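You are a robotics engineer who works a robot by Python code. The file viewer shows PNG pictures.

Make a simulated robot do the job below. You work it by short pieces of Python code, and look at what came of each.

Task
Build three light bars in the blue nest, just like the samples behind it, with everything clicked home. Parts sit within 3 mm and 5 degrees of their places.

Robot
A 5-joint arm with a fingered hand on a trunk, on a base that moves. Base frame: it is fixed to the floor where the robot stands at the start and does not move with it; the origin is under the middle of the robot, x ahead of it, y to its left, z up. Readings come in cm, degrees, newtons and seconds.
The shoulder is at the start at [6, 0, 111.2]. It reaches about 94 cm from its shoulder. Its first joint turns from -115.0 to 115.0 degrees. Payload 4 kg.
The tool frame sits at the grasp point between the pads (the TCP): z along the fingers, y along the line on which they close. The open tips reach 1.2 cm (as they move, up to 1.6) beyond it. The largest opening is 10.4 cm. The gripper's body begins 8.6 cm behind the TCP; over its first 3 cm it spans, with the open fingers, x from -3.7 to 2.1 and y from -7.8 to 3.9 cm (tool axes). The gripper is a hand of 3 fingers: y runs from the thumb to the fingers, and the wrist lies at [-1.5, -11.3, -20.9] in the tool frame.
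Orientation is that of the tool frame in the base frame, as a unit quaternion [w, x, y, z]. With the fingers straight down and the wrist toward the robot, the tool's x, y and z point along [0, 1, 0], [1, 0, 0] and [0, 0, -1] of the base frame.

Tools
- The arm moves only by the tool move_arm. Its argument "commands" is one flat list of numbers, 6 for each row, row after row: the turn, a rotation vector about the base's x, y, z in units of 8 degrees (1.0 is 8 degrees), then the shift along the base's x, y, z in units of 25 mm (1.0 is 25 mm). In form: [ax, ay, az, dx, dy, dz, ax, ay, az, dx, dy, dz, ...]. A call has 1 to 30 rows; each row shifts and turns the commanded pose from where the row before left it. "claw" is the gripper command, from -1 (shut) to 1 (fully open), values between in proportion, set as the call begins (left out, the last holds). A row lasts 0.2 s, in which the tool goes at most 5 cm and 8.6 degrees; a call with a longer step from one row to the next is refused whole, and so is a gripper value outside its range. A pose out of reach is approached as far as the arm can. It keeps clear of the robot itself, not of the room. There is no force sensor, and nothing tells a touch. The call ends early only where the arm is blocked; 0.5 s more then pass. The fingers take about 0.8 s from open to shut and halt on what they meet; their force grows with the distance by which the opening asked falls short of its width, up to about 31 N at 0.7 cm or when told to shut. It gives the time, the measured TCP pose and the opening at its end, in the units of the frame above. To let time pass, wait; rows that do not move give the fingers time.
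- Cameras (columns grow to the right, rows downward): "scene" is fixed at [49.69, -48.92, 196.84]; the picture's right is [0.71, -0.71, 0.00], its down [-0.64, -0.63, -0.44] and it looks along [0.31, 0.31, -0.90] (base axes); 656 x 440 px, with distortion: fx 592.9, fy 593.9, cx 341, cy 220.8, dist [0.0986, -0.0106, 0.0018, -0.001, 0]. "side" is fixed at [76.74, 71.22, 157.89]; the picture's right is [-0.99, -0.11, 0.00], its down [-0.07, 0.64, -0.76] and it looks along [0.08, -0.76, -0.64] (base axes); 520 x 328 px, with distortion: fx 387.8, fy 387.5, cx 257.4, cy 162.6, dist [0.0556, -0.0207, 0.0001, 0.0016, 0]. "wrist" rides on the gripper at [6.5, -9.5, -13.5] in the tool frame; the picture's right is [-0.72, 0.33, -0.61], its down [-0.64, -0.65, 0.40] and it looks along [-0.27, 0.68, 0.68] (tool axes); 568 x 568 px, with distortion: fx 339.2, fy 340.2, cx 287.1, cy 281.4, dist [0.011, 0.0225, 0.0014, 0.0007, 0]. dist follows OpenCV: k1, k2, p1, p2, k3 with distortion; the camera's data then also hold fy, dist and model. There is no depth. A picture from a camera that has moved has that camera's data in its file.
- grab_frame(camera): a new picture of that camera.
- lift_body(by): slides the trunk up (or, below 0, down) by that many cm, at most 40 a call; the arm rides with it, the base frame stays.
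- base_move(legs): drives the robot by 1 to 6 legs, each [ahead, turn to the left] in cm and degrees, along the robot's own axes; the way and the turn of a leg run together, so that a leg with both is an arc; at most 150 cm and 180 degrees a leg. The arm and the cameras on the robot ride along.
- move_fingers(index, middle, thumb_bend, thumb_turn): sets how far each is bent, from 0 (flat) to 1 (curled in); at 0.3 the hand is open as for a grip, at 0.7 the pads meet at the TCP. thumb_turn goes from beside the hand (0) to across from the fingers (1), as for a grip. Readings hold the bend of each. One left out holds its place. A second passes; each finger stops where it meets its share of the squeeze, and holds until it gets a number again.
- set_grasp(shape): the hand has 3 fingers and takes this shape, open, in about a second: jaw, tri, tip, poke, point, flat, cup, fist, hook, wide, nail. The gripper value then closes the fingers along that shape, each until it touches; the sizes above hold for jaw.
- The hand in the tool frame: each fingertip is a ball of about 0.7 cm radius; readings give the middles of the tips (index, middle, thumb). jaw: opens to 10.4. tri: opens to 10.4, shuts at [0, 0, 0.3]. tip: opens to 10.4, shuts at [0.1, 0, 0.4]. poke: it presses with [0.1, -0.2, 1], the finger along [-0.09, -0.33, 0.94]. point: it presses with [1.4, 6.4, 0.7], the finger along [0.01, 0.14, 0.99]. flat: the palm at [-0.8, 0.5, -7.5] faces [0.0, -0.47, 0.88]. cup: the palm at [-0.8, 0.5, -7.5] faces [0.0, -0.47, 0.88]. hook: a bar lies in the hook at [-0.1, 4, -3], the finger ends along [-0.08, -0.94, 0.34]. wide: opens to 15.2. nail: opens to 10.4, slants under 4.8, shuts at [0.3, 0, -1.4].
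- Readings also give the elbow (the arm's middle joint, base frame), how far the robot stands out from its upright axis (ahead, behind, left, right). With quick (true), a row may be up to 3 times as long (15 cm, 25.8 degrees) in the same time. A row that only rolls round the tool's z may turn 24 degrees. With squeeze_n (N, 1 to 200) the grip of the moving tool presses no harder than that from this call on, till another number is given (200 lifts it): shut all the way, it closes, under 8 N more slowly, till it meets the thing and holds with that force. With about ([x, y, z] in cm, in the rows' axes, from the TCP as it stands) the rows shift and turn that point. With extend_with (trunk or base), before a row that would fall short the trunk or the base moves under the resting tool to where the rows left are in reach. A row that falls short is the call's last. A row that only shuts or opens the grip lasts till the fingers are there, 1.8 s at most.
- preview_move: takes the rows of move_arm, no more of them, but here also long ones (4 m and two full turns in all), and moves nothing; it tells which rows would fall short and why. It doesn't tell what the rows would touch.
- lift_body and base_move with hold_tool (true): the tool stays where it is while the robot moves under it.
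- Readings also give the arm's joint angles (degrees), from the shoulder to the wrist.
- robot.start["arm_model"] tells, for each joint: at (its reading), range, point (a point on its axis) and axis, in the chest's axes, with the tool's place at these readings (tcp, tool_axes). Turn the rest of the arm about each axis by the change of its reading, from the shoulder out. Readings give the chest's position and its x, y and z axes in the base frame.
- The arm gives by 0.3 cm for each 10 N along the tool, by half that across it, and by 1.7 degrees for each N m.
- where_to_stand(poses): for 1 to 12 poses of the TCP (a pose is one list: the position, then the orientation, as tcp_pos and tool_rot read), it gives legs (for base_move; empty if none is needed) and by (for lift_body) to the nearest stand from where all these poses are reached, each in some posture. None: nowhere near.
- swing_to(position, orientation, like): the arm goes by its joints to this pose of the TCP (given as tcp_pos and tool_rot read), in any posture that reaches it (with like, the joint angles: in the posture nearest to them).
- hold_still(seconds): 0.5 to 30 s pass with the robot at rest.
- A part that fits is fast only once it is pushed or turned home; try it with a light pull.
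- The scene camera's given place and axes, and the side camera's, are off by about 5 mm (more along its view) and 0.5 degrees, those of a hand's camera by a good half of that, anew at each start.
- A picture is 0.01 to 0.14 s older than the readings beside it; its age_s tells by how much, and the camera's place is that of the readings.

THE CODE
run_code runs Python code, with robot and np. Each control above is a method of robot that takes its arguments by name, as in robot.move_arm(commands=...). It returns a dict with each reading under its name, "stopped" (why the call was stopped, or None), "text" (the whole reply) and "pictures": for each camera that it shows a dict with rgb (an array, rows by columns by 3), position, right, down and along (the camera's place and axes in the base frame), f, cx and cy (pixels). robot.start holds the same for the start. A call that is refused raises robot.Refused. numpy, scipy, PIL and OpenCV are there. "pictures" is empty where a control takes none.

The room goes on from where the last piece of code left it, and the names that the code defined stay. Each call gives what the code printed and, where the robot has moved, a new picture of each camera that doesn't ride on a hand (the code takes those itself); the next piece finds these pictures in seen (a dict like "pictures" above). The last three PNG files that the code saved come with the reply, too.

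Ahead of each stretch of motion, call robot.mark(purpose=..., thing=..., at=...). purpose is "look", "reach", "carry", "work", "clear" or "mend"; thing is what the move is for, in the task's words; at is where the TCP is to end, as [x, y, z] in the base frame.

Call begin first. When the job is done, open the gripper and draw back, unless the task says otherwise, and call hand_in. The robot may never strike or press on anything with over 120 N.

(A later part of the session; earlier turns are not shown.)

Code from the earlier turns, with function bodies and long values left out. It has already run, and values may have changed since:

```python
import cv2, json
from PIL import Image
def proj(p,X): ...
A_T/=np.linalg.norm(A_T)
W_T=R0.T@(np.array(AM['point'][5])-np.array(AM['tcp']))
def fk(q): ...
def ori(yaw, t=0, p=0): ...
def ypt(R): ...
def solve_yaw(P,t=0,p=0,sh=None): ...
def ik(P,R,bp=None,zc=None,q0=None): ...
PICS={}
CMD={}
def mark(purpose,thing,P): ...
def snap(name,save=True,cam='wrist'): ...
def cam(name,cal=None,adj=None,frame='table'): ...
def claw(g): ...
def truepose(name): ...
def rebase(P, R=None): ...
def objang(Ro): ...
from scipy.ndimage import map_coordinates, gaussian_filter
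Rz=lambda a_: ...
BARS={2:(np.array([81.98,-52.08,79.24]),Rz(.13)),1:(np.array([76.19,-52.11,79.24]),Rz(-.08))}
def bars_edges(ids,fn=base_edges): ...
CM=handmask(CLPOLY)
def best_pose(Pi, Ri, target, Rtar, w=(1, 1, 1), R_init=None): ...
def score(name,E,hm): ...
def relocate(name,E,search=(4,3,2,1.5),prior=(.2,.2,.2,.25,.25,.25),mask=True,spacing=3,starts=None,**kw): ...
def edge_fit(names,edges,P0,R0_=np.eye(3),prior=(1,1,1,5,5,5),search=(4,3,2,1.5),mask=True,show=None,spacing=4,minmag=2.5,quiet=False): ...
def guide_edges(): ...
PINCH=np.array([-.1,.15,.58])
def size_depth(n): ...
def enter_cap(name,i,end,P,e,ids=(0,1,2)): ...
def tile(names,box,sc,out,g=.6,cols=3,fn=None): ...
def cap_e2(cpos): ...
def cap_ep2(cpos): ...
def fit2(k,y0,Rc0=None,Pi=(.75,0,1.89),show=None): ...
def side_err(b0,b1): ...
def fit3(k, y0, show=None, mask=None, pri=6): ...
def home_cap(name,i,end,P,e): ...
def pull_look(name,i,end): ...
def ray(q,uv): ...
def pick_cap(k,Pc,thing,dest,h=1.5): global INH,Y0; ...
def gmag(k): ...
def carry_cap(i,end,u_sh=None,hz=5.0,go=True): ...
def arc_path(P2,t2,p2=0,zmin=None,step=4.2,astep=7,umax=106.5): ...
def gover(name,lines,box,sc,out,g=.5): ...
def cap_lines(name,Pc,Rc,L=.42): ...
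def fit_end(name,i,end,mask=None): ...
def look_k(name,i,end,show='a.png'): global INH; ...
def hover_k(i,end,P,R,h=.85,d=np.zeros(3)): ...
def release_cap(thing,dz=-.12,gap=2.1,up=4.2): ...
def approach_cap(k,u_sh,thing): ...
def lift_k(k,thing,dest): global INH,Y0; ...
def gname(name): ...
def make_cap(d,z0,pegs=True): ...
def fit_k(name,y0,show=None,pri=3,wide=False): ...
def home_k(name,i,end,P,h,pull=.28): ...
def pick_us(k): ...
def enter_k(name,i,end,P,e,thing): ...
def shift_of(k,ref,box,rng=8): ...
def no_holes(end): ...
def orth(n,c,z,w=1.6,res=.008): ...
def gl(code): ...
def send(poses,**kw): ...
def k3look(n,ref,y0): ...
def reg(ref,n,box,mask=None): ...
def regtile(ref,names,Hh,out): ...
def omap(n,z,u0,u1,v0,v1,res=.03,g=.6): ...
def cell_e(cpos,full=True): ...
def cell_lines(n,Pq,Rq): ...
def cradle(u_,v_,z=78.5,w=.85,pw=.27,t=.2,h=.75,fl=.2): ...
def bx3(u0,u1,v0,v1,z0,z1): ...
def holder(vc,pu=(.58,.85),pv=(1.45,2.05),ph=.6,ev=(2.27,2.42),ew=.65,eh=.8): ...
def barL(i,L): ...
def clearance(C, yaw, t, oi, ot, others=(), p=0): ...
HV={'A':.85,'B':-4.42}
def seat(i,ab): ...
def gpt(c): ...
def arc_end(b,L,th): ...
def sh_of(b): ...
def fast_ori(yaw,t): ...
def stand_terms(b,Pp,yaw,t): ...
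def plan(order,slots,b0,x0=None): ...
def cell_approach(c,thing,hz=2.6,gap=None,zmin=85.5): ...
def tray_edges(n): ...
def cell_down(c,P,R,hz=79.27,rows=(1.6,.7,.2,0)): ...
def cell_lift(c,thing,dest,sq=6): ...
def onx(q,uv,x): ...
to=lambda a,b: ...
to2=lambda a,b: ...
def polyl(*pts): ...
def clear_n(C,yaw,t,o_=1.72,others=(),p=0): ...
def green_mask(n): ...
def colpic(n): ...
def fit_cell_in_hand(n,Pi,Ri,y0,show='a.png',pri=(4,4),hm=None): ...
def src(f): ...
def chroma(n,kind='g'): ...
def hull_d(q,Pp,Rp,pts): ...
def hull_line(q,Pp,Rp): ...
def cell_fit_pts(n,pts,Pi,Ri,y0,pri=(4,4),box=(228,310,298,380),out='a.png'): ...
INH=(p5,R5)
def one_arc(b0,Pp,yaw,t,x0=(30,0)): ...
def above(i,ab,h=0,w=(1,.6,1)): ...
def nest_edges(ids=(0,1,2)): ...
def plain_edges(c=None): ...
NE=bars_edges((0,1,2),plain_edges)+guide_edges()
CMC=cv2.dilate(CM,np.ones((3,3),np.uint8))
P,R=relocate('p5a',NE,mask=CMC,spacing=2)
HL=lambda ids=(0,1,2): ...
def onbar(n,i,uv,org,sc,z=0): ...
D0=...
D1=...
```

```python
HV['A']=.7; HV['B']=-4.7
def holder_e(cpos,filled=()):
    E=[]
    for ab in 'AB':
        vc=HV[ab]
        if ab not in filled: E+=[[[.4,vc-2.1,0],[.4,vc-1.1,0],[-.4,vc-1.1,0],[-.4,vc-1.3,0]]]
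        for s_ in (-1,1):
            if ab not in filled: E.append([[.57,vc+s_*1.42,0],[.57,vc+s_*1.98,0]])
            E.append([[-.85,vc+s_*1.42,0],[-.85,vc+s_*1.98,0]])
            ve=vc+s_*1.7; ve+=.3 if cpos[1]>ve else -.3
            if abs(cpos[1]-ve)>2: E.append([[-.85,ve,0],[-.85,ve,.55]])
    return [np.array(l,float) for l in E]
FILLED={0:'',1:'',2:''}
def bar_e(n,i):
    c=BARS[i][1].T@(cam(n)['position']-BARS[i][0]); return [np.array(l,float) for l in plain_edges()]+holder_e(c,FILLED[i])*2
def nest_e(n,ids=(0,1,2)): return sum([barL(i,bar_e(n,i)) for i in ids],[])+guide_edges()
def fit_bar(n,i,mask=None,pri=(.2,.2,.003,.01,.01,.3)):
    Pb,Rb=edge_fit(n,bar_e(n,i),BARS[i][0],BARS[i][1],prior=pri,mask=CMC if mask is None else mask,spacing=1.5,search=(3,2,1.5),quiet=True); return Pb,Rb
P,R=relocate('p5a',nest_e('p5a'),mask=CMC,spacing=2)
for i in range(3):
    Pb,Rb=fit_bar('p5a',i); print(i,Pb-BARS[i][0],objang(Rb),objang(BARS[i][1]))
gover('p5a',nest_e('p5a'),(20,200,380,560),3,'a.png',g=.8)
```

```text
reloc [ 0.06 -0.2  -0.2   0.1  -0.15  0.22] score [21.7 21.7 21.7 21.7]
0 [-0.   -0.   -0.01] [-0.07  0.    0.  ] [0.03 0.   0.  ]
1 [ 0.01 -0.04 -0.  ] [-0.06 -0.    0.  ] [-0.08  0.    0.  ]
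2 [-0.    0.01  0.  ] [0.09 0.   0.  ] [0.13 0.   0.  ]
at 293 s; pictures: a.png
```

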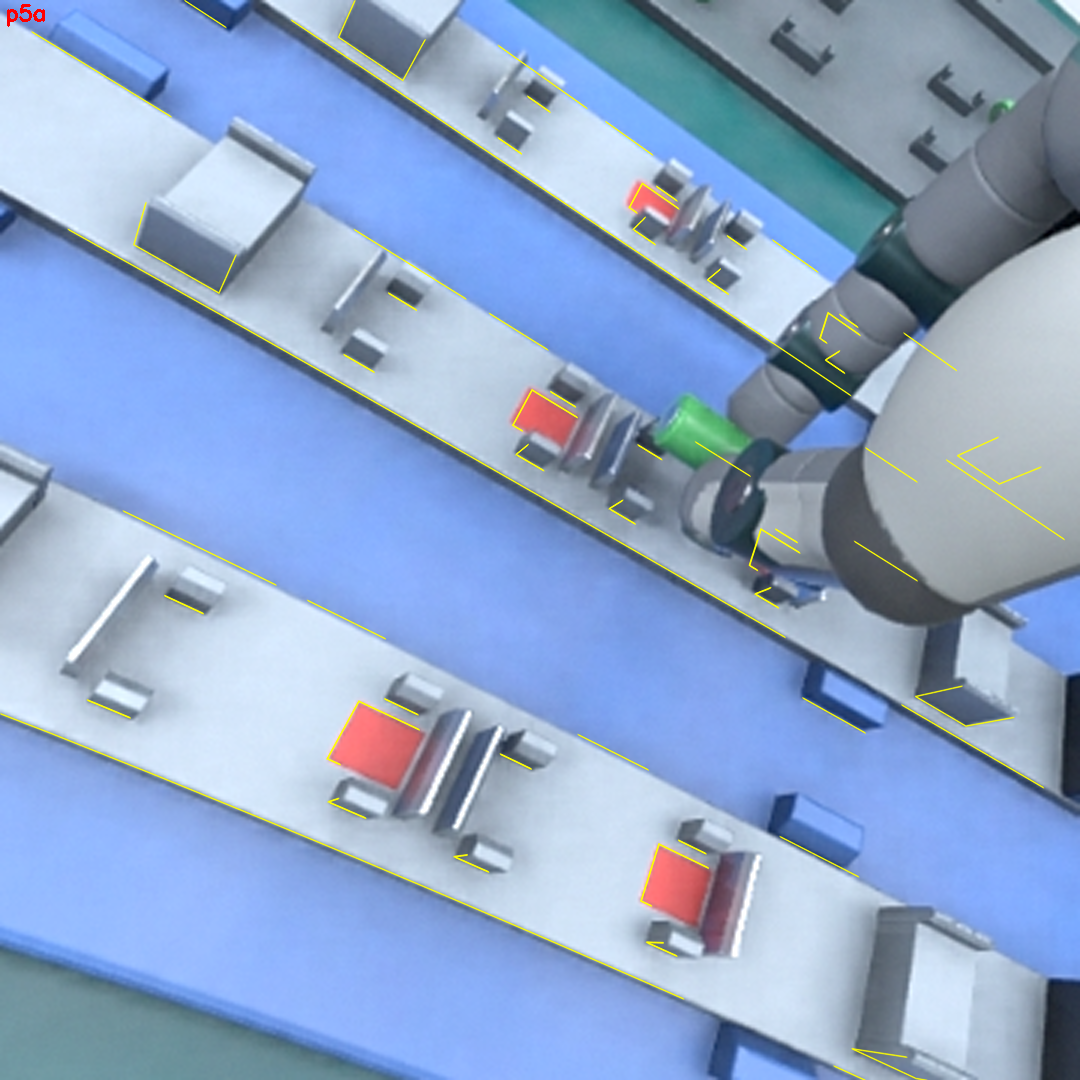

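```python
for k_,v_ in D1.items(): print(k_,[onbar('p5a',1,x,(180,310),10).tolist() for x in v_])
pp=np.array([(720,228),(800,282),(880,352),(615,398),(670,432),(715,462),(690,210),(655,228),(620,275),(590,330),(582,365)])
pts=(pp+.5)/10-.5+[180,310]
p5,R5=cell_fit_pts('p5a',pts,*INH,.03,pri=(3,2),out=None)
P,R=truepose('p5a')
gover('p5a',barL(1,holder_e([0,9,9]))+[hull_line(cam('p5a'),P+R@p5,R@R5)],(180,310,310,410),10,'a.png',g=.9)
```

```text
redA [[0.43, -0.34], [0.41, -1.43], [-0.27, -1.44], [-0.36, -0.34]]
A-far [[0.63, -0.65], [0.61, -1.24]]
A-near [[-0.81, -0.65], [-0.82, -1.22]]
B+far [[0.65, -2.64], [0.61, -3.22]]
B+near [[-0.81, -2.65], [-0.83, -3.21]]
plA- [[-0.66, -1.55]]
plB+ [[-0.64, -2.17]]
B-near [[-0.8, -6.02], [-0.81, -6.59]]
plB- [[-0.67, -6.88], [-0.66, -7.07]]
res [-0.51 -0.21 -1.21 -0.1  -0.46 -0.58  0.04  0.34 -0.01 -0.21 -0.11]
pinch pt [-0.03  0.03  0.9  -3.45  0.26] centre in hand [-0.62  0.05  0.86] world [ 76.15 -56.62  81.72] [-3.71 -0.1  -0.06] tool [-5.02  3.32 -0.48]
at 293 s; pictures: a.png
```

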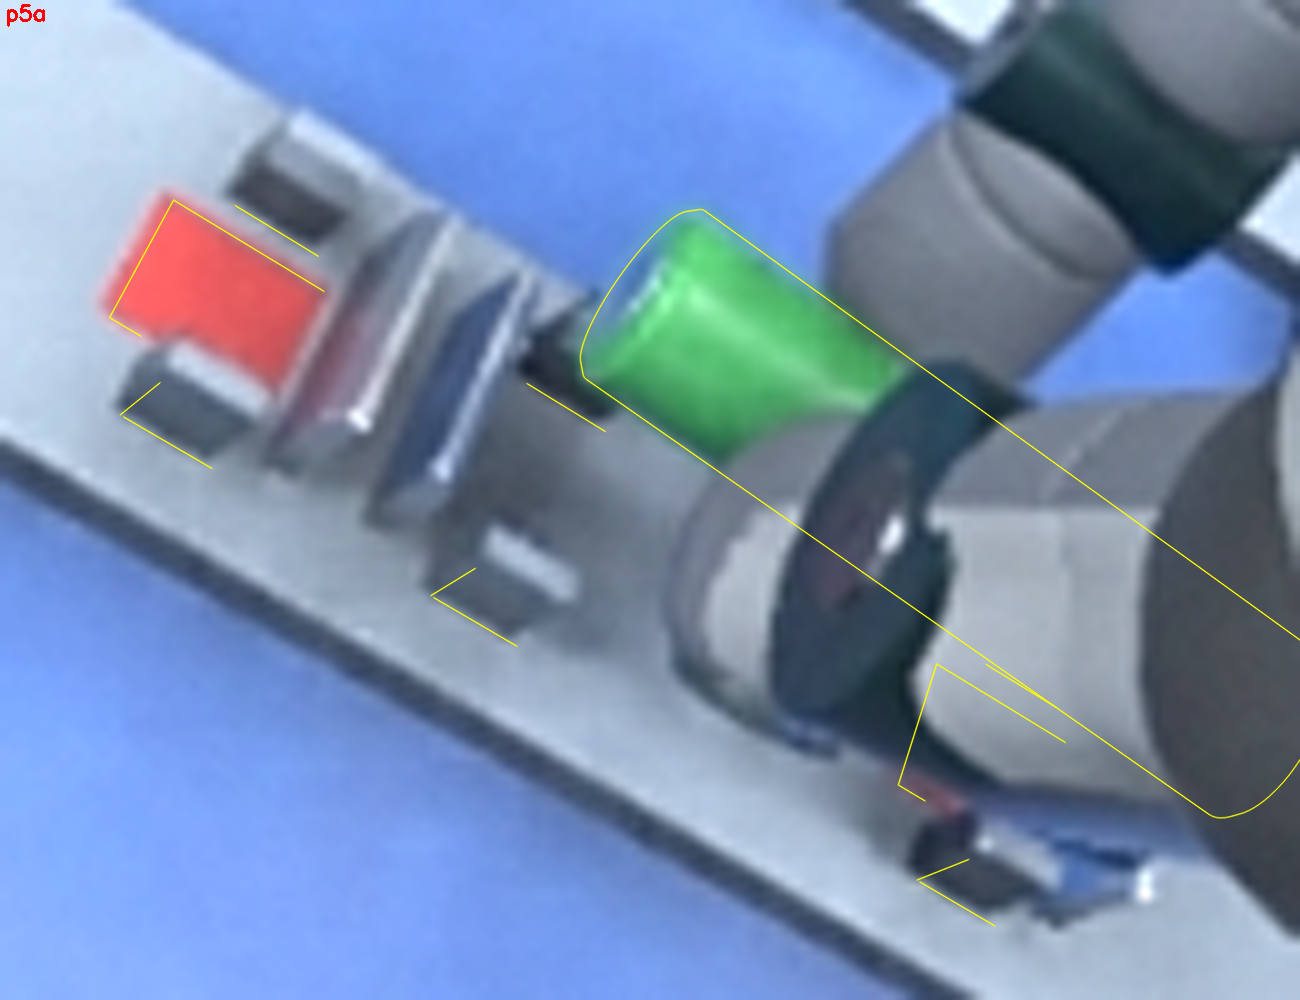

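```python
def hull_pts(n,Pi,Ri,sr=2.0,hm=None,minfrac=.35,red=False):
    # outline points of the held cell: outermost clear colour edge along each normal
    P_,R_=truepose(n); q=cam(n); uv=proj(q,hull_line(q,P_+R_@Pi,R_@Ri)); hm=CM if hm is None else hm
    S=np.r_[0,np.cumsum(np.linalg.norm(np.diff(uv,axis=0),axis=1))]; ss=np.arange(0,S[-1],1.); at=lambda s:np.c_[np.interp(s%S[-1],S,uv[:,0]),np.interp(s%S[-1],S,uv[:,1])]
    U=at(ss); tg=at(ss+.7)-at(ss-.7); tg/=np.linalg.norm(tg,axis=1,keepdims=True); N=np.c_[tg[:,1],-tg[:,0]]; N*=np.sign(((U-uv.mean(0))*N).sum(1))[:,None]
    hmd=cv2.dilate(hm,np.ones((3,3),np.uint8)); ok=hmd[np.round(U[:,1]).astype(int),np.round(U[:,0]).astype(int)]==0; U,N,tg=U[ok],N[ok],tg[ok]
    im=PICS[n]['rgb'].astype(float); ts=np.arange(-sr-1.5,sr+1.51,.1); out=[]
    for u_,n_,t_ in zip(U,N,tg):
        pr=np.mean([[map_coordinates(im[...,c_],[(u_+o_*t_)[1]+ts*n_[1],(u_+o_*t_)[0]+ts*n_[0]],order=1) for c_ in range(3)] for o_ in (-.7,0,.7)],0)
        g_=np.maximum(pr[1]-np.maximum(pr[0],pr[2]),pr[0]-np.maximum(pr[1],pr[2]))/(pr.mean(0)+15) if red else (pr[1]-.5*(pr[0]+pr[2]))/(pr.mean(0)+15)
        lo=g_[-8:].mean(); hi=g_[:25].max()
        if hi-lo<minfrac: continue
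        j=np.where(g_>(hi+lo)/2)[0][-1]
        if j<len(ts)-8: out.append(u_+n_*(ts[j]+.05))
    return np.array(out)
for n,pr_ in (('b5m',INH),('s_a',INH),('p5a',INH)):
    pts=hull_pts(n,*pr_); print(n,len(pts)); p_,R_=cell_fit_pts(n,pts,*pr_,.05,pri=(2,1),out=None)
    im=cv2.resize(PICS[n]['rgb'][320:370,228:288],None,fx=10,fy=10,interpolation=cv2.INTER_CUBIC)
    for x in pts: cv2.circle(im,tuple(np.round((x-[228,320]+.5)*10-.5).astype(int)),2,(255,0,0),-1)
    Image.fromarray(im).save('h_%s.png'%n)
```

```text
b5m 53
res [-0.29 -0.51 -0.31 -0.41 -0.4  -0.4  -0.4  -0.4  -0.39 -0.29 -0.29 -0.19 -0.18 -0.18 -0.08  0.22  0.33  0.23  0.23  0.13  0.04 -0.06 -0.16 -0.26 -0.6  -0.6
 -0.5  -0.49 -0.49 -0.38 -0.38 -0.38 -0.37 -0.47 -0.37 -0.16 -0.06 -0.06  0.09  0.11  0.19  0.18  0.23  0.06 -0.22 -0.6  -0.29 -0.    0.17  0.23  0.07 -0.12
 -0.23]
pinch pt [-0.07  0.06  0.84 -0.83 -1.02] centre in hand [-0.66  0.1   0.79] world [ 94.96 -57.55  83.91] [38.62 -0.74 -0.02] tool [34.68  3.96 -0.39]
s_a 55
res [ 0.26 -0.5  -1.11 -1.13 -0.95 -0.87 -0.99 -0.91 -0.83 -0.84 -0.76 -0.58 -0.3  -0.02  0.06  0.04  0.02  0.01 -0.01 -0.03  0.05  0.03 -0.09 -0.11 -0.41 -0.21
 -0.12 -0.12 -0.33 -0.43 -0.53 -0.54 -0.44 -0.45 -0.35 -0.36 -0.26 -0.17 -0.26 -0.23 -0.31 -0.1   0.18  0.46  0.13 -0.11 -0.37 -0.46 -0.46 -0.49 -0.19  0.16
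  0.52  0.75  0.83]
pinch pt [ -0.11   0.06   0.9  -10.2   -7.3 ] centre in hand [-0.69  0.    0.79] world [87.53 -8.05 83.84] [28.73 -7.02 -1.23] tool [34.23  3.85 -0.35]
p5a 61
res [-0.26 -0.26 -0.22 -0.18 -0.24 -0.19 -0.25 -0.31 -0.27 -0.33 -0.38 -0.34 -0.3  -0.26 -0.22  0.03  0.17  0.21  0.05  0.09 -0.06 -0.12 -0.28 -0.34 -0.96 -0.8
 -0.84 -0.79 -0.73 -0.67 -0.61 -0.65 -0.6  -0.54 -0.48 -0.22  0.04  0.19 -0.12 -0.14  0.07  0.48  0.61  0.29 -0.19 -0.52 -0.68 -0.58 -0.4  -0.24 -0.21 -0.1
 -0.11 -0.06  0.17  0.55  0.69  0.76  0.64  0.12 -0.27]
pinch pt [ -0.09   0.06   0.93  -9.85 -10.83] centre in hand [-0.66  0.01  0.78] world [ 76.1  -56.67  81.8 ] [-10.31 -11.03  -1.99] tool [-5.02  3.32 -0.48]
at 293 s; pictures: h_b5m.png, h_s_a.png, h_p5a.png
```

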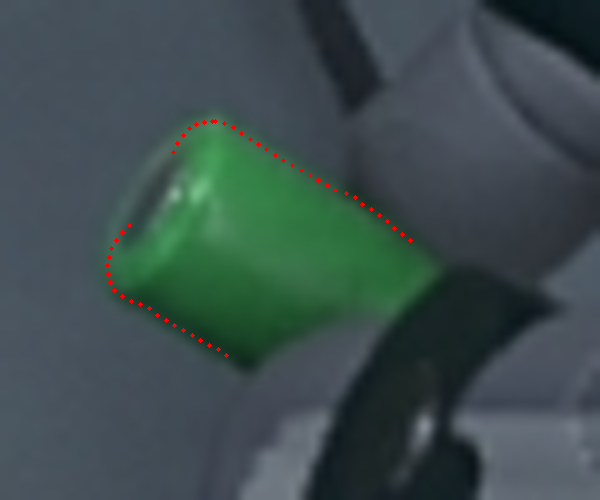

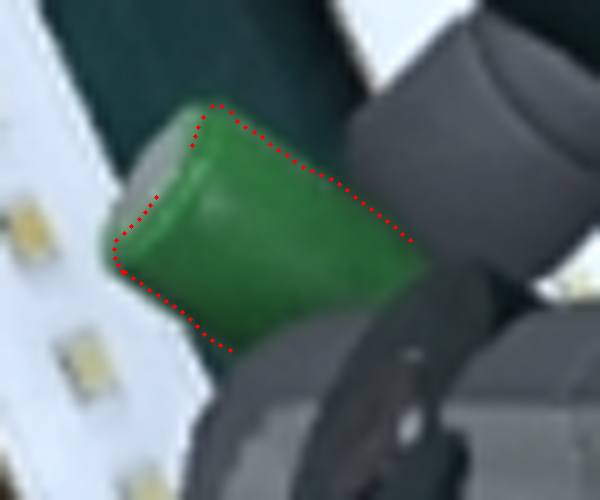

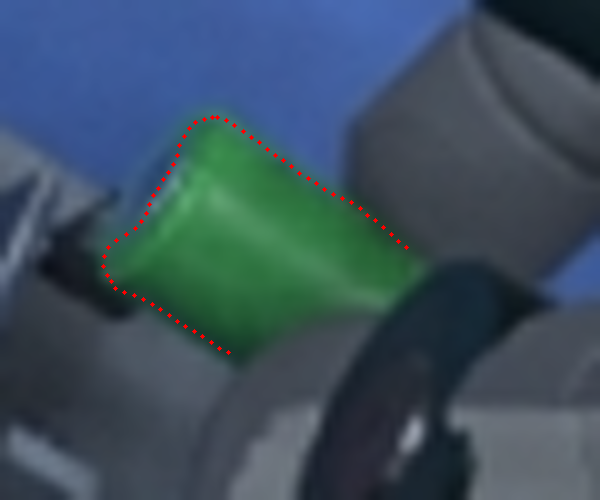

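```python
INH=(np.array([-.61,.08,.81]),INH[1]@Rz(-1.2))
P,R=truepose('p5a'); rebase(P,R)
OFF={1:np.array([.04,.06,0]),0:np.zeros(3),2:np.zeros(3)}
def cell_to(i,ab,h,w=(1,.6,1),d=(0,0,0)):
    return best_pose(*INH,seat(i,ab)+OFF[i]+[0,0,h]+np.array(d),BARS[i][1],w=w,R_init=CMD['R'])
G,Rg=cell_to(1,'B',1.15); print(G-P)
r=send([(G+[0,0,.25],Rg),(G,Rg)]); print(r['fingertips']); snap('p5b',False)
P,R=relocate('p5b',nest_e('p5b'),mask=CMC,spacing=2)
print('cell - seat',P+R@INH[0]-seat(1,'B')-OFF[1],objang(R@INH[1]), reg(chroma('p5a'),chroma('p5b'),(234,326,268,358)))
gover('p5b',[l+OFF[1] for l in barL(1,holder_e([0,9,9]))]+[hull_line(cam('p5b'),P+R@INH[0],R@INH[1])],(180,300,310,400),10,'a.png',g=.9)
```

```text
left over [-1.2   0.07 -0.83] tool [-4.48  2.48 -0.42]
[ 0.07 -0.09 -0.69]
t=294.2 P=[ 76.07 -56.12  82.02] ypt=[-4.6  2.6 -0.3] err=[-0.15  0.02  0.09] gap=0.08 base=[ 30.91 -62.82  98.79] zc=111.2 stop=None
[[0.11, 0.78, 0.49], [-0.92, -0.42, -5.51], [0.05, -1.07, 0.32]]
reloc [-0.06 -0.08 -0.31  0.12 -0.13  0.28] score [21.2 21.2 13.  21.2]
cell - seat [ 0.03 -0.08  1.16] [-0.87 -0.99  0.06] [0.96 0.1  0.1 ]
at 294 s; pictures: scene, side, a.png
```

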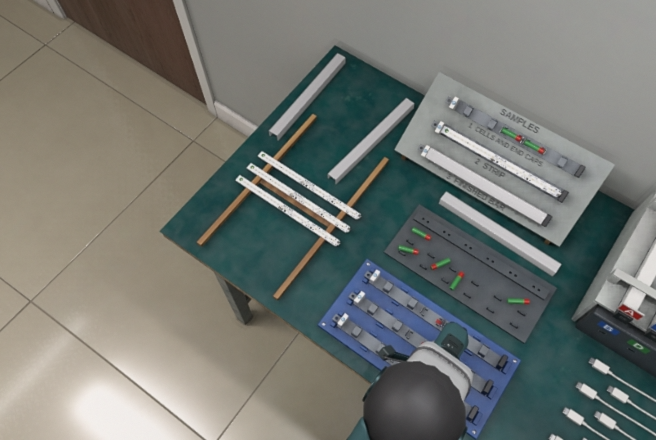

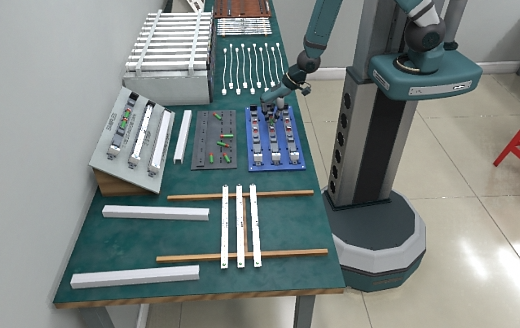

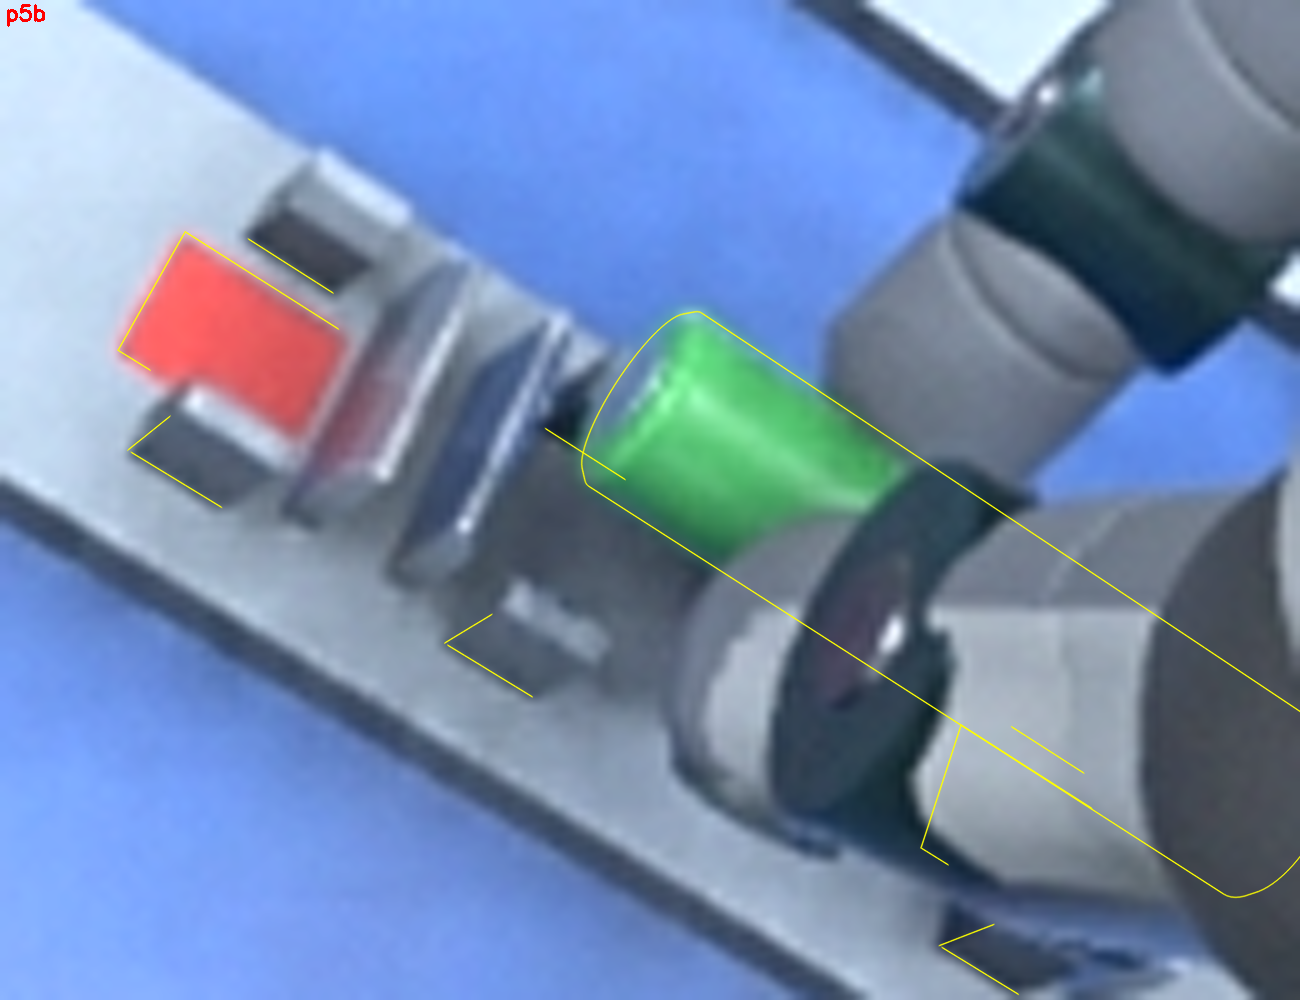

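```python
rebase(P,R)
G,Rg=cell_to(1,'B',0.05,d=(0,-.01,0)); print(G-P)
r=send([(G+[0,0,z_],Rg) for z_ in (.85,.5,.2,0)]); print(r['fingertips']); snap('p5c',False)
P,R=relocate('p5c',nest_e('p5c'),mask=CMC,spacing=2)
print('cell - seat',P+R@INH[0]-seat(1,'B')-OFF[1],objang(R@INH[1]), reg(chroma('p5b'),chroma('p5c'),(234,326,268,358)))
gover('p5c',[l+OFF[1] for l in barL(1,holder_e([0,9,9]))]+[hull_line(cam('p5c'),seat(1,'B')+OFF[1],BARS[1][1])],(180,290,310,390),10,'a.png',g=.9)
```

```text
left over [-1.2   0.07 -0.84] tool [-4.48  2.47 -0.42]
[-0.03  0.07 -1.11]
t=295.5 P=[ 76.07 -56.17  80.99] ypt=[-4.7  2.7 -0.5] err=[-0.14 -0.02  0.16] gap=0.08 base=[ 30.9  -62.81  98.79] zc=111.21 stop=None
[[0.11, 0.85, 0.49], [-0.92, -0.42, -5.51], [0.05, -1.07, 0.32]]
reloc [ 0.04 -0.02 -0.1   0.07  0.3   0.12] score [22.  22.  22.  21.5 22. ]
cell - seat [-0.03 -0.05  0.16] [-0.95 -1.04  0.31] [ 0.86 -0.3  -0.8 ]
at 295 s; pictures: scene, side, a.png
```

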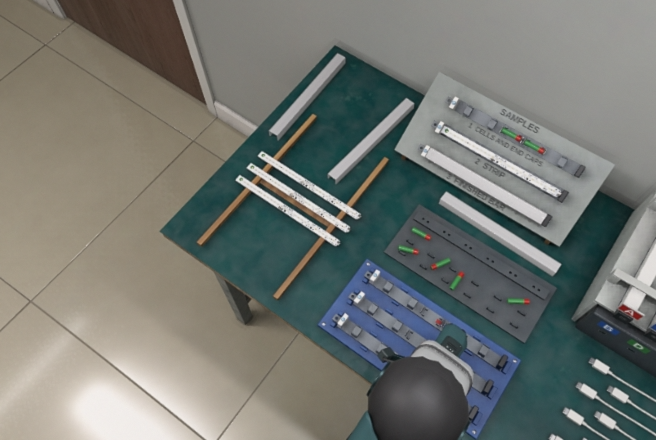

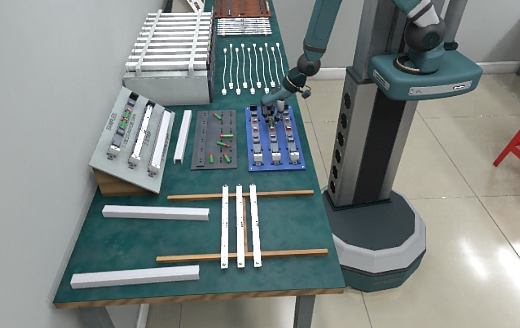

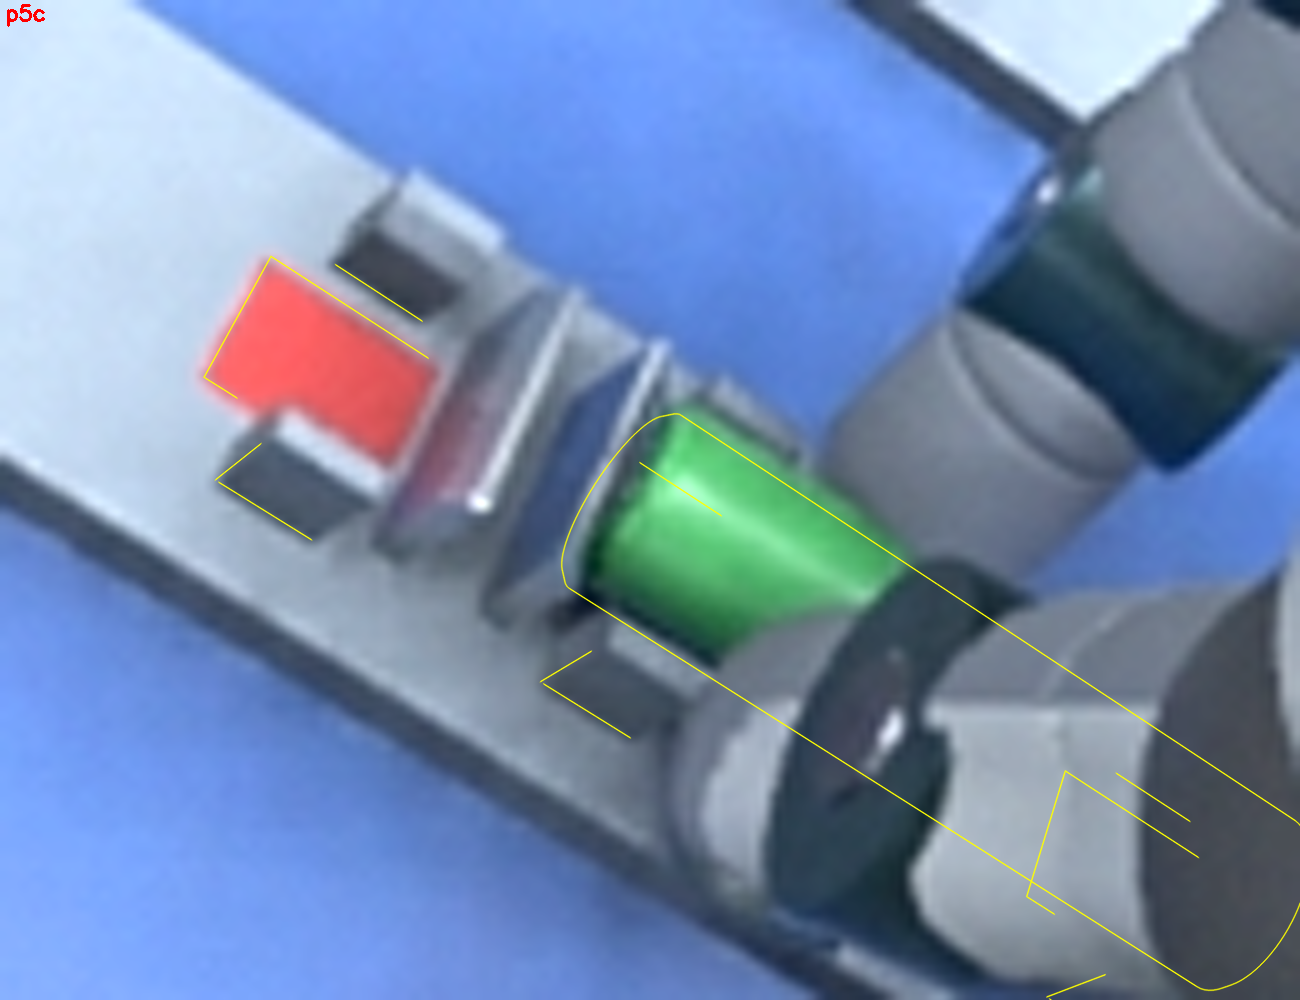

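```python
rebase(P,R); G=P+[0,0,-.4]
mark('work','first cell',G)
r=send([(P+[0,0,z_],R) for z_ in (-.2,-.4)]); print(r['fingertips']); snap('p5d',False)
P,R=relocate('p5d',nest_e('p5d'),mask=CMC,spacing=2)
print('cell - seat',P+R@INH[0]-seat(1,'B')-OFF[1],objang(R@INH[1]), reg(chroma('p5b'),chroma('p5d'),(234,326,268,358)),'lag',P-G)
gover('p5d',[l+OFF[1] for l in barL(1,holder_e([0,9,9]))]+[hull_line(cam('p5d'),seat(1,'B')+OFF[1],BARS[1][1])],(180,290,310,390),10,'a.png',g=.9)
```

```text
t=296.0 P=[ 76.17 -56.06  80.85] ypt=[-4.6  2.7 -0.5] err=[-0.02  0.13  0.3 ] gap=0.09 base=[ 30.86 -62.83  98.79] zc=111.22 stop=None
[[0.11, 0.85, 0.49], [-0.92, -0.42, -5.51], [0.05, -1.07, 0.32]]
reloc [-0.06 -0.06 -0.03  0.09  0.36  0.13] score [22.5 22.5 20.7 22.5]
cell - seat [-0.03 -0.02 -0.  ] [-0.94 -1.01  0.27] [ 0.84  0.7  -1.  ] lag [0.   0.03 0.23]
at 296 s; pictures: scene, side, a.png
```

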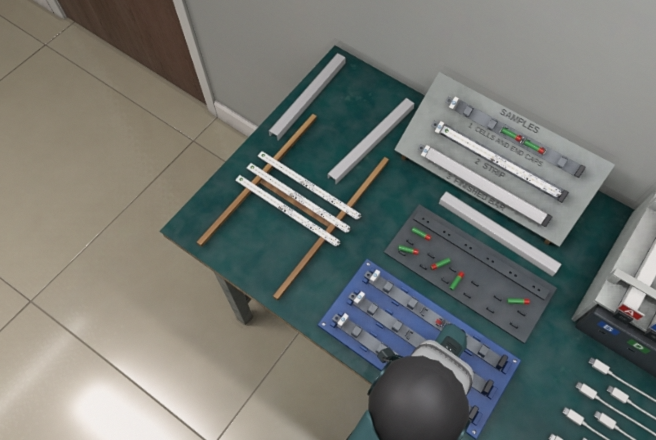

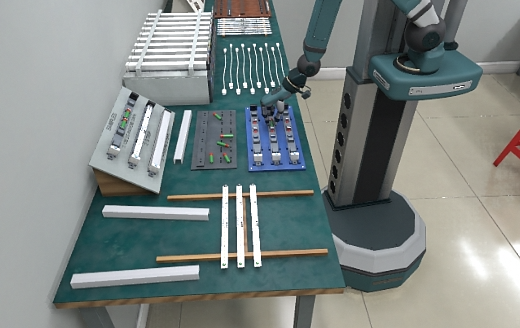

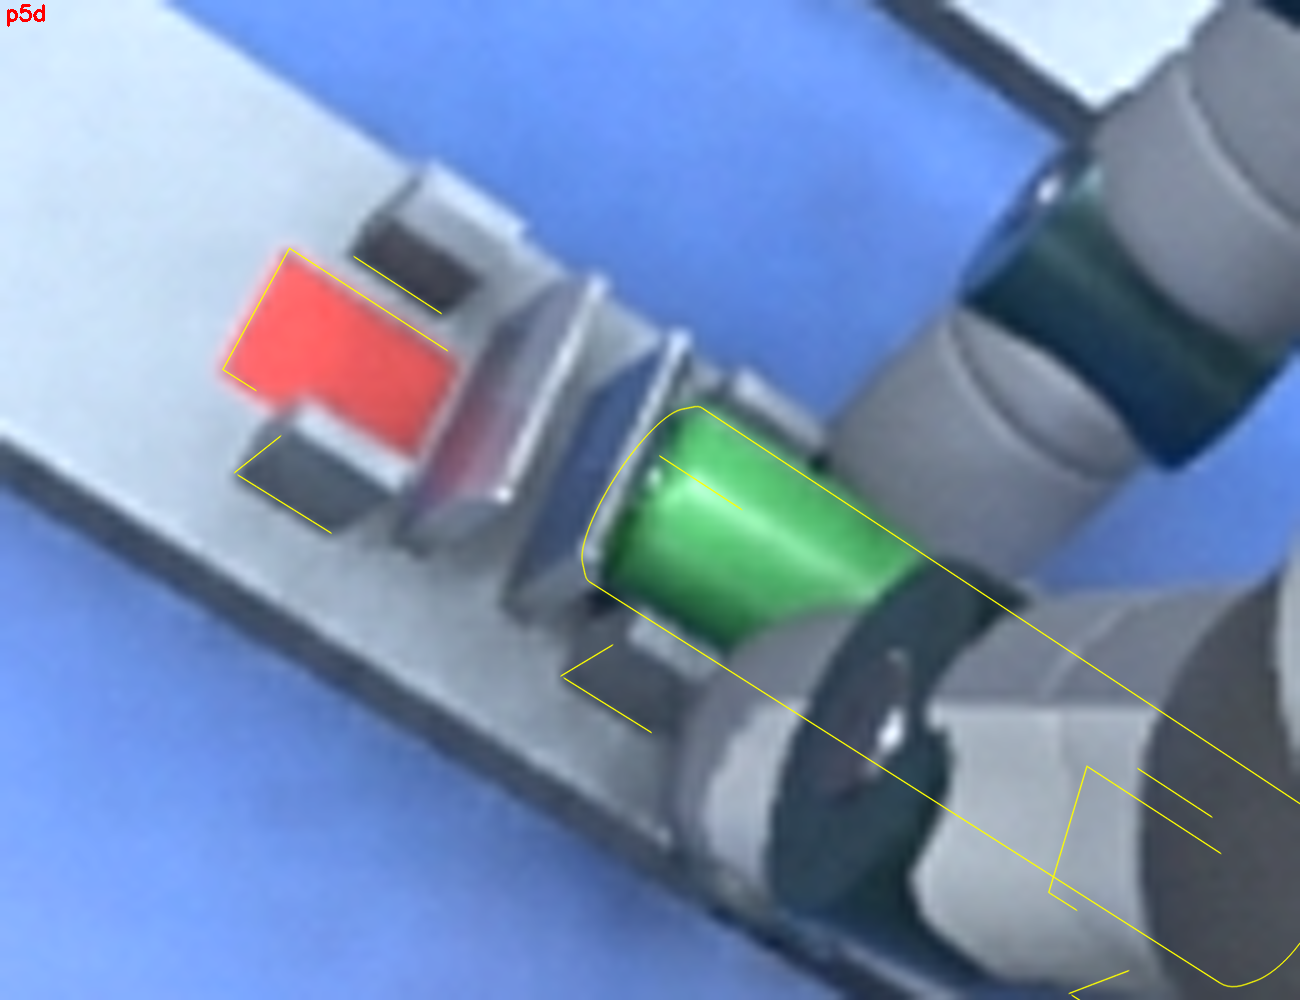

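```python
Ps,Rs=P.copy(),R.copy()
G=Ps+[0,0,.38]; mark('work','first cell',G)
r=send([(Ps+[0,0,.1],CMD['R']),(G,CMD['R'])]); print(r['fingertips']); snap('p5e',False)
P,R=relocate('p5e',sum([barL(i,bar_e('p5e',i)) for i in (0,2)],[])+guide_edges(),mask=CMC,spacing=2)
print('cell - seat',P+R@INH[0]-seat(1,'B')-OFF[1], reg(chroma('p5d'),chroma('p5e'),(240,328,268,356)),'lag',P-G)
print('holder',reg('p5d','p5e',(196,308,240,350)))
for n in ('p5d','p5e'): print(proj(cam(n),[seat(1,'B')+[0,1.6,0],seat(1,'B')+[0,3.4,-.3]]))
gover('p5e',[l+OFF[1] for l in barL(1,holder_e([0,9,9]))]+[hull_line(cam('p5e'),seat(1,'B')+OFF[1],BARS[1][1])],(180,290,310,390),10,'a.png',g=.9)
```

```text
t=297.3 P=[ 76.16 -55.93  81.24] ypt=[-4.7  2.7 -0.4] err=[-0.03  0.23  0.08] gap=0.06 base=[ 30.91 -62.83  98.78] zc=111.2 stop=None
[[0.11, 0.74, 0.56], [-0.92, -0.42, -5.51], [0.0, -0.91, 0.26]]
reloc [ 0.05 -0.14 -0.07  0.04  0.27  0.16] score [21.7 21.7 21.7 21.6 21.7 14.7 21.7]
cell - seat [-0.05  0.02  0.31] [ 0.84 -2.7   1.6 ] lag [-0.01  0.05 -0.07]
holder [ 0.96 -1.9   2.3 ]
[[253.13 345.61]
 [222.25 329.41]]
[[250.89 347.6 ]
 [220.41 331.61]]
at 297 s; pictures: scene, side, a.png
```

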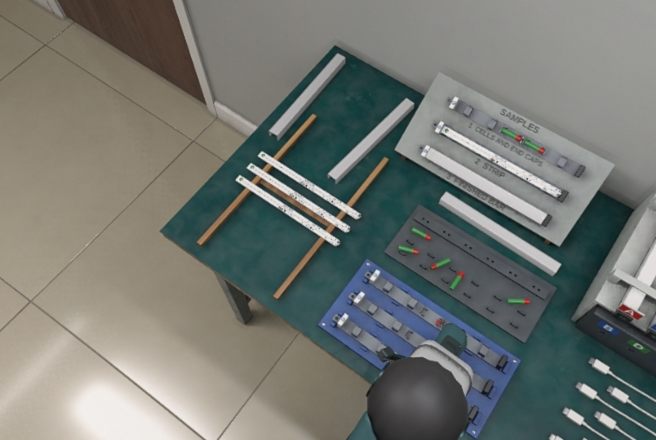

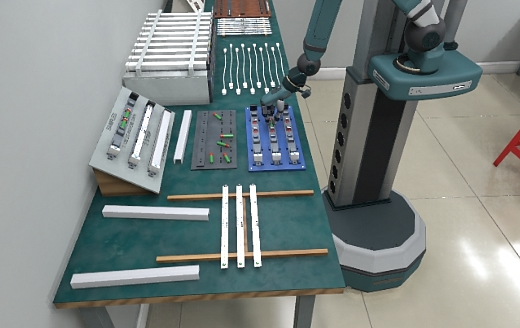

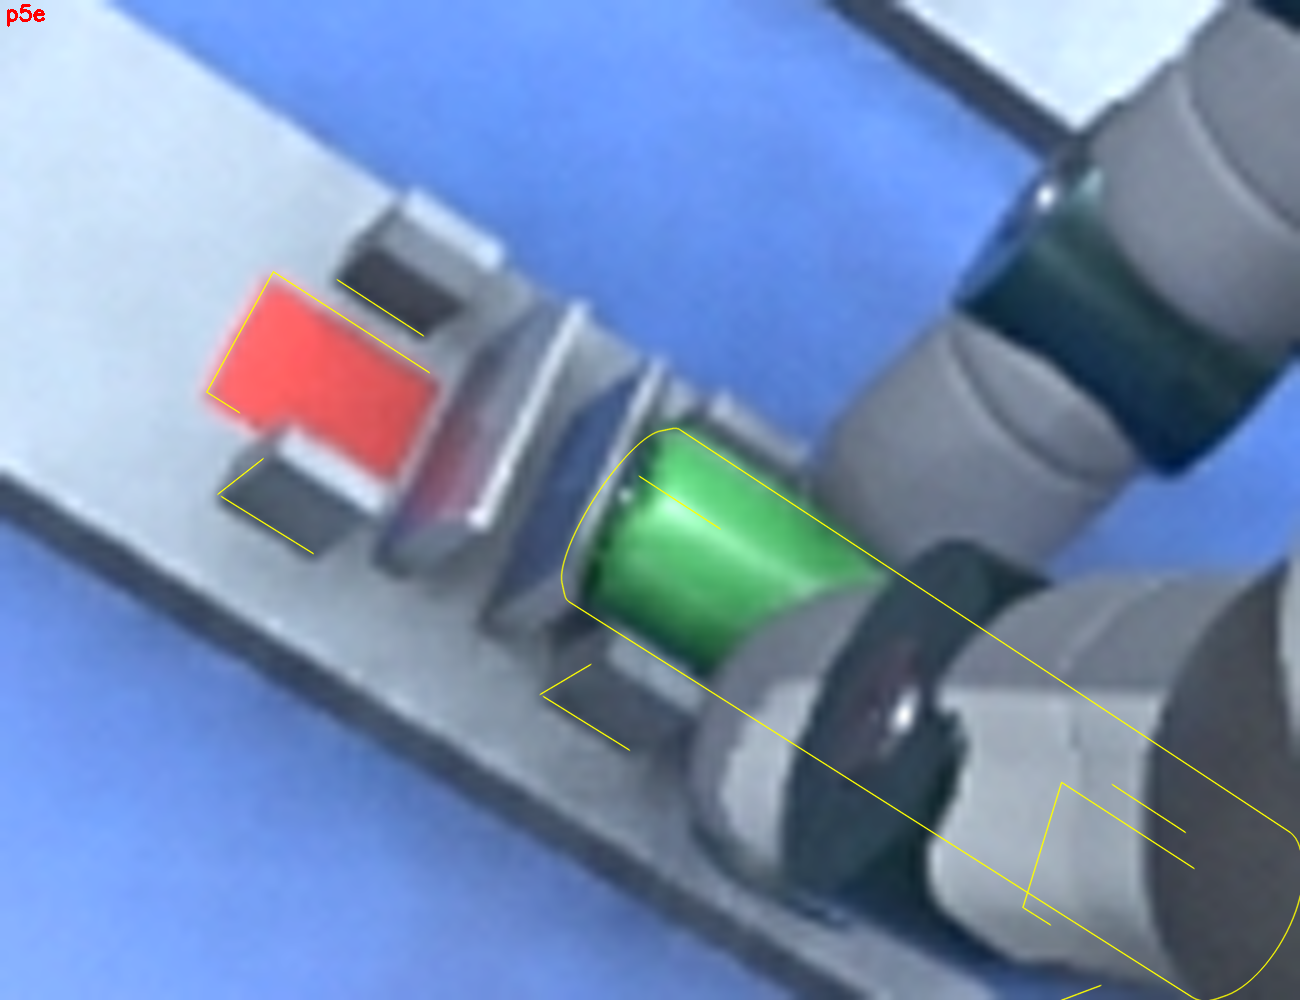

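```python
rebase(P,R)
S_=seat(1,'B')+OFF[1]; Rg=CMD['R']
at=lambda h,dv=0:S_+[0,dv,h]-Rg@PINCH
Rg=ori(solve_yaw(at(.5),ypt(Rg)[1]),ypt(Rg)[1]); print(ypt(Rg))
mark('work','first cell',at(.8))
r=send([(at(1.1,.45),Rg),(at(1.45,.1),Rg)]); print(r['fingertips'])
r=send([(at(1.0),Rg),(at(.6),Rg),(at(.3),Rg)],squeeze_n=25); print(r['fingertips']); snap('p5f',False)
P,R=relocate('p5f',nest_e('p5f'),mask=CMC,spacing=2)
print('pinch - seat',P+R@PINCH-S_,'lag',P-CMD['P'])
gover('p5f',[l+OFF[1] for l in barL(1,holder_e([0,9,9]))]+[hull_line(cam('p5f'),S_,BARS[1][1])],(180,290,310,390),10,'a.png',g=.9)
```

```text
[-5.31  2.6   0.  ]
t=298.2 P=[ 76.07 -56.35  81.99] ypt=[-5.1  2.5 -0.3] err=[-0.04  0.18  0.01] gap=0.0 base=[ 30.9  -62.82  98.79] zc=111.2 stop=None
[[0.15, 0.4, 0.43], [-0.95, -0.37, -5.39], [0.09, -0.78, 0.23]]
t=299.3 P=[ 76.17 -56.49  81.27] ypt=[-5.3  2.6 -0.6] err=[0.06 0.14 0.44] gap=0.0 base=[ 30.86 -62.81  98.79] zc=111.21 stop=None
[[0.24, 0.28, 0.38], [-0.81, -0.43, -5.29], [-0.01, -0.71, 0.29]]
reloc [ 0.05 -0.11 -0.07  0.09  0.39  0.11] score [22.3 22.3 22.3]
pinch - seat [0.1  0.02 0.71] lag [0.1  0.02 0.41]
at 299 s; pictures: scene, side, a.png
```

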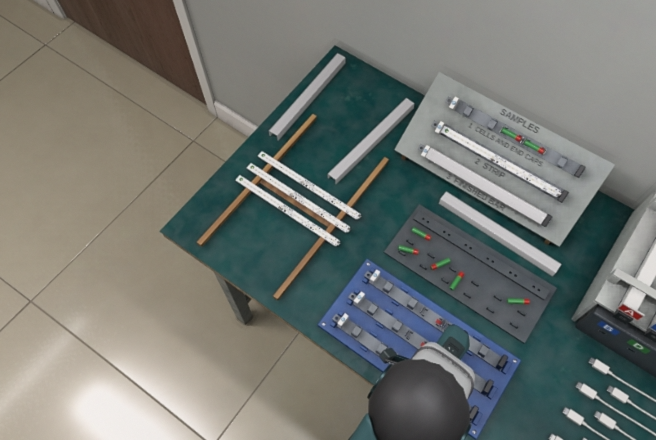

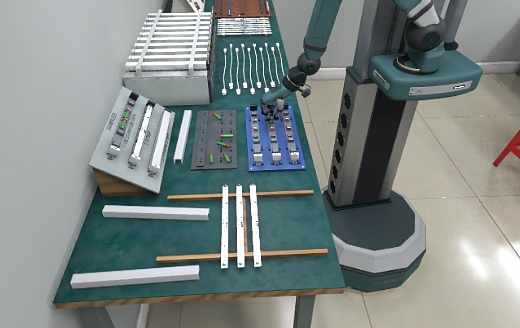

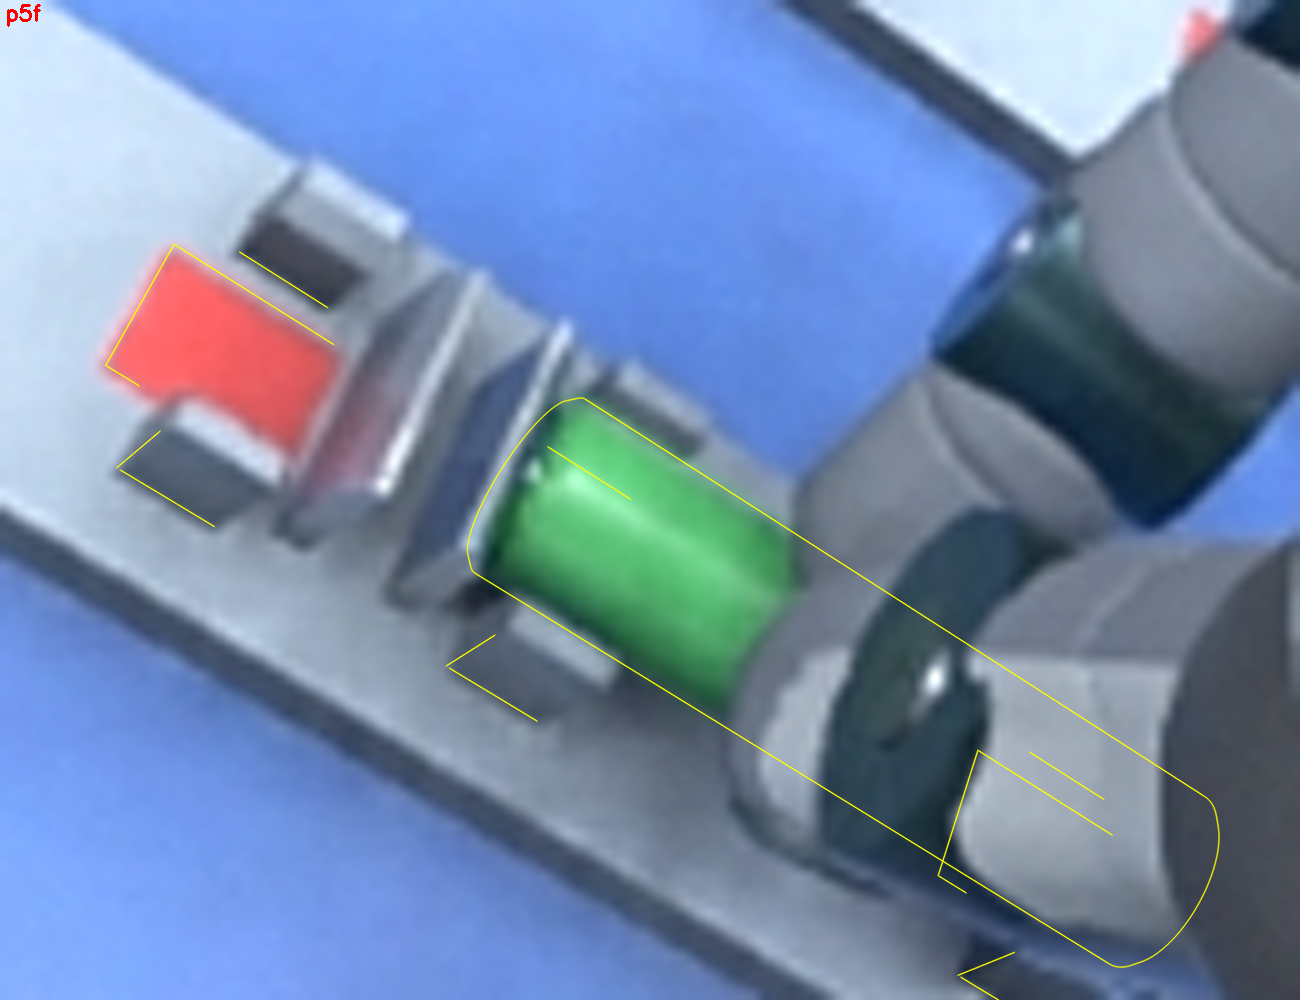

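```python
G=CMD['P'].copy(); Rg=CMD['R']
r=send([(G+[0,0,-.25],Rg)]); print(r['fingertips'])
mark('clear','first cell',G+[0,0,4.2])
r=send([(G+[0,0,z_],Rg) for z_ in (.8,2.4,4.2)],claw=claw(1.6)); print(r['fingertips']); snap('p5g',False)
FILLED[1]='B'
P,R=relocate('p5g',nest_e('p5g'),mask=CMC,spacing=2)
for i in range(3):
    Pb,Rb=fit_bar('p5g',i); print(i,Pb-BARS[i][0],objang(Rb),objang(BARS[i][1]))
gover('p5g',[l+OFF[1] for l in barL(1,holder_e([0,9,9]))]+[hull_line(cam('p5g'),S_,BARS[1][1])],(150,300,320,440),7,'a.png',g=.9)
for j in robot.start['arm_model']['joints'] if 'joints' in robot.start['arm_model'] else robot.start['arm_model'].items(): print(j)
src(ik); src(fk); print(W_T,A_T,r['joint angles'])
```

```text
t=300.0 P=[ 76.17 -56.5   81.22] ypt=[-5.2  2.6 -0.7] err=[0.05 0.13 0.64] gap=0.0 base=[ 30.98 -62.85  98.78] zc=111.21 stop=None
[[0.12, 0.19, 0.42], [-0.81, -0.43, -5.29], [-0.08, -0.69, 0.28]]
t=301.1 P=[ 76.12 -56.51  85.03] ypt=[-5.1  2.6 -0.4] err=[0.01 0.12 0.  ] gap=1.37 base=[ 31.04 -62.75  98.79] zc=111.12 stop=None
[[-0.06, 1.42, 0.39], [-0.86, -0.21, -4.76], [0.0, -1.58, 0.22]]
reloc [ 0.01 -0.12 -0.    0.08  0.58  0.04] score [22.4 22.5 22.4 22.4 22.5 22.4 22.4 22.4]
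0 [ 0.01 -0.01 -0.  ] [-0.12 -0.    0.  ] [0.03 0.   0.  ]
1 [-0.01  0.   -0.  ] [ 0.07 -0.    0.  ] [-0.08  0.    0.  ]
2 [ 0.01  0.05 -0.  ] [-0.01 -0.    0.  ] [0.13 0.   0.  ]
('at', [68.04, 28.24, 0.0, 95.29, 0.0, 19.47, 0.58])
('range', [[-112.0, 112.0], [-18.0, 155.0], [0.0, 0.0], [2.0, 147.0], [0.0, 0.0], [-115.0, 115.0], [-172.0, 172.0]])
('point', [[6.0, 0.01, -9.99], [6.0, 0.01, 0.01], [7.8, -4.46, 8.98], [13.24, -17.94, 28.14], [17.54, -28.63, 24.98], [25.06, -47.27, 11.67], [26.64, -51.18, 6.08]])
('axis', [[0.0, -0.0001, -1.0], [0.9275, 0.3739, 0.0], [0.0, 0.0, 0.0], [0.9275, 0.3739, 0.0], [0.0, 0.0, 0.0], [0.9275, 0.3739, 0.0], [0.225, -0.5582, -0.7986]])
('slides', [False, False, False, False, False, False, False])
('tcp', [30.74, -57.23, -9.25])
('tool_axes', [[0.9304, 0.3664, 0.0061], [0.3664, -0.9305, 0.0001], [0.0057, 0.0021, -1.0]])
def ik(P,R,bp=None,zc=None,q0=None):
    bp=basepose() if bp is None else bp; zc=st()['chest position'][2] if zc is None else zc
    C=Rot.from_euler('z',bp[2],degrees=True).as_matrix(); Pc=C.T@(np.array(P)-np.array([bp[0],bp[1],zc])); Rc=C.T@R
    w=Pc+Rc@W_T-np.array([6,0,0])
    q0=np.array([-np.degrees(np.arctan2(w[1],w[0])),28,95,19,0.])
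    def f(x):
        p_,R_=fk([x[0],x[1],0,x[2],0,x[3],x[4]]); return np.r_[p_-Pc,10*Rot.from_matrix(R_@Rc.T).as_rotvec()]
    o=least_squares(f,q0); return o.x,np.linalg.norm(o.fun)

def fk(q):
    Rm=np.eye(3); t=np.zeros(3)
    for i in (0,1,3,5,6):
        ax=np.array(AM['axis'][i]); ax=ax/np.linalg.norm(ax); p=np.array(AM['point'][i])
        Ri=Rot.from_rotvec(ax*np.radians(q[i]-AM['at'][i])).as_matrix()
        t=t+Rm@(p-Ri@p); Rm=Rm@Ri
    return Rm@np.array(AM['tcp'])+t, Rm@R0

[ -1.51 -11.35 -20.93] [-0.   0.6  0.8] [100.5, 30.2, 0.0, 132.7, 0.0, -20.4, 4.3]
at 301 s; pictures: scene, side, a.png
```

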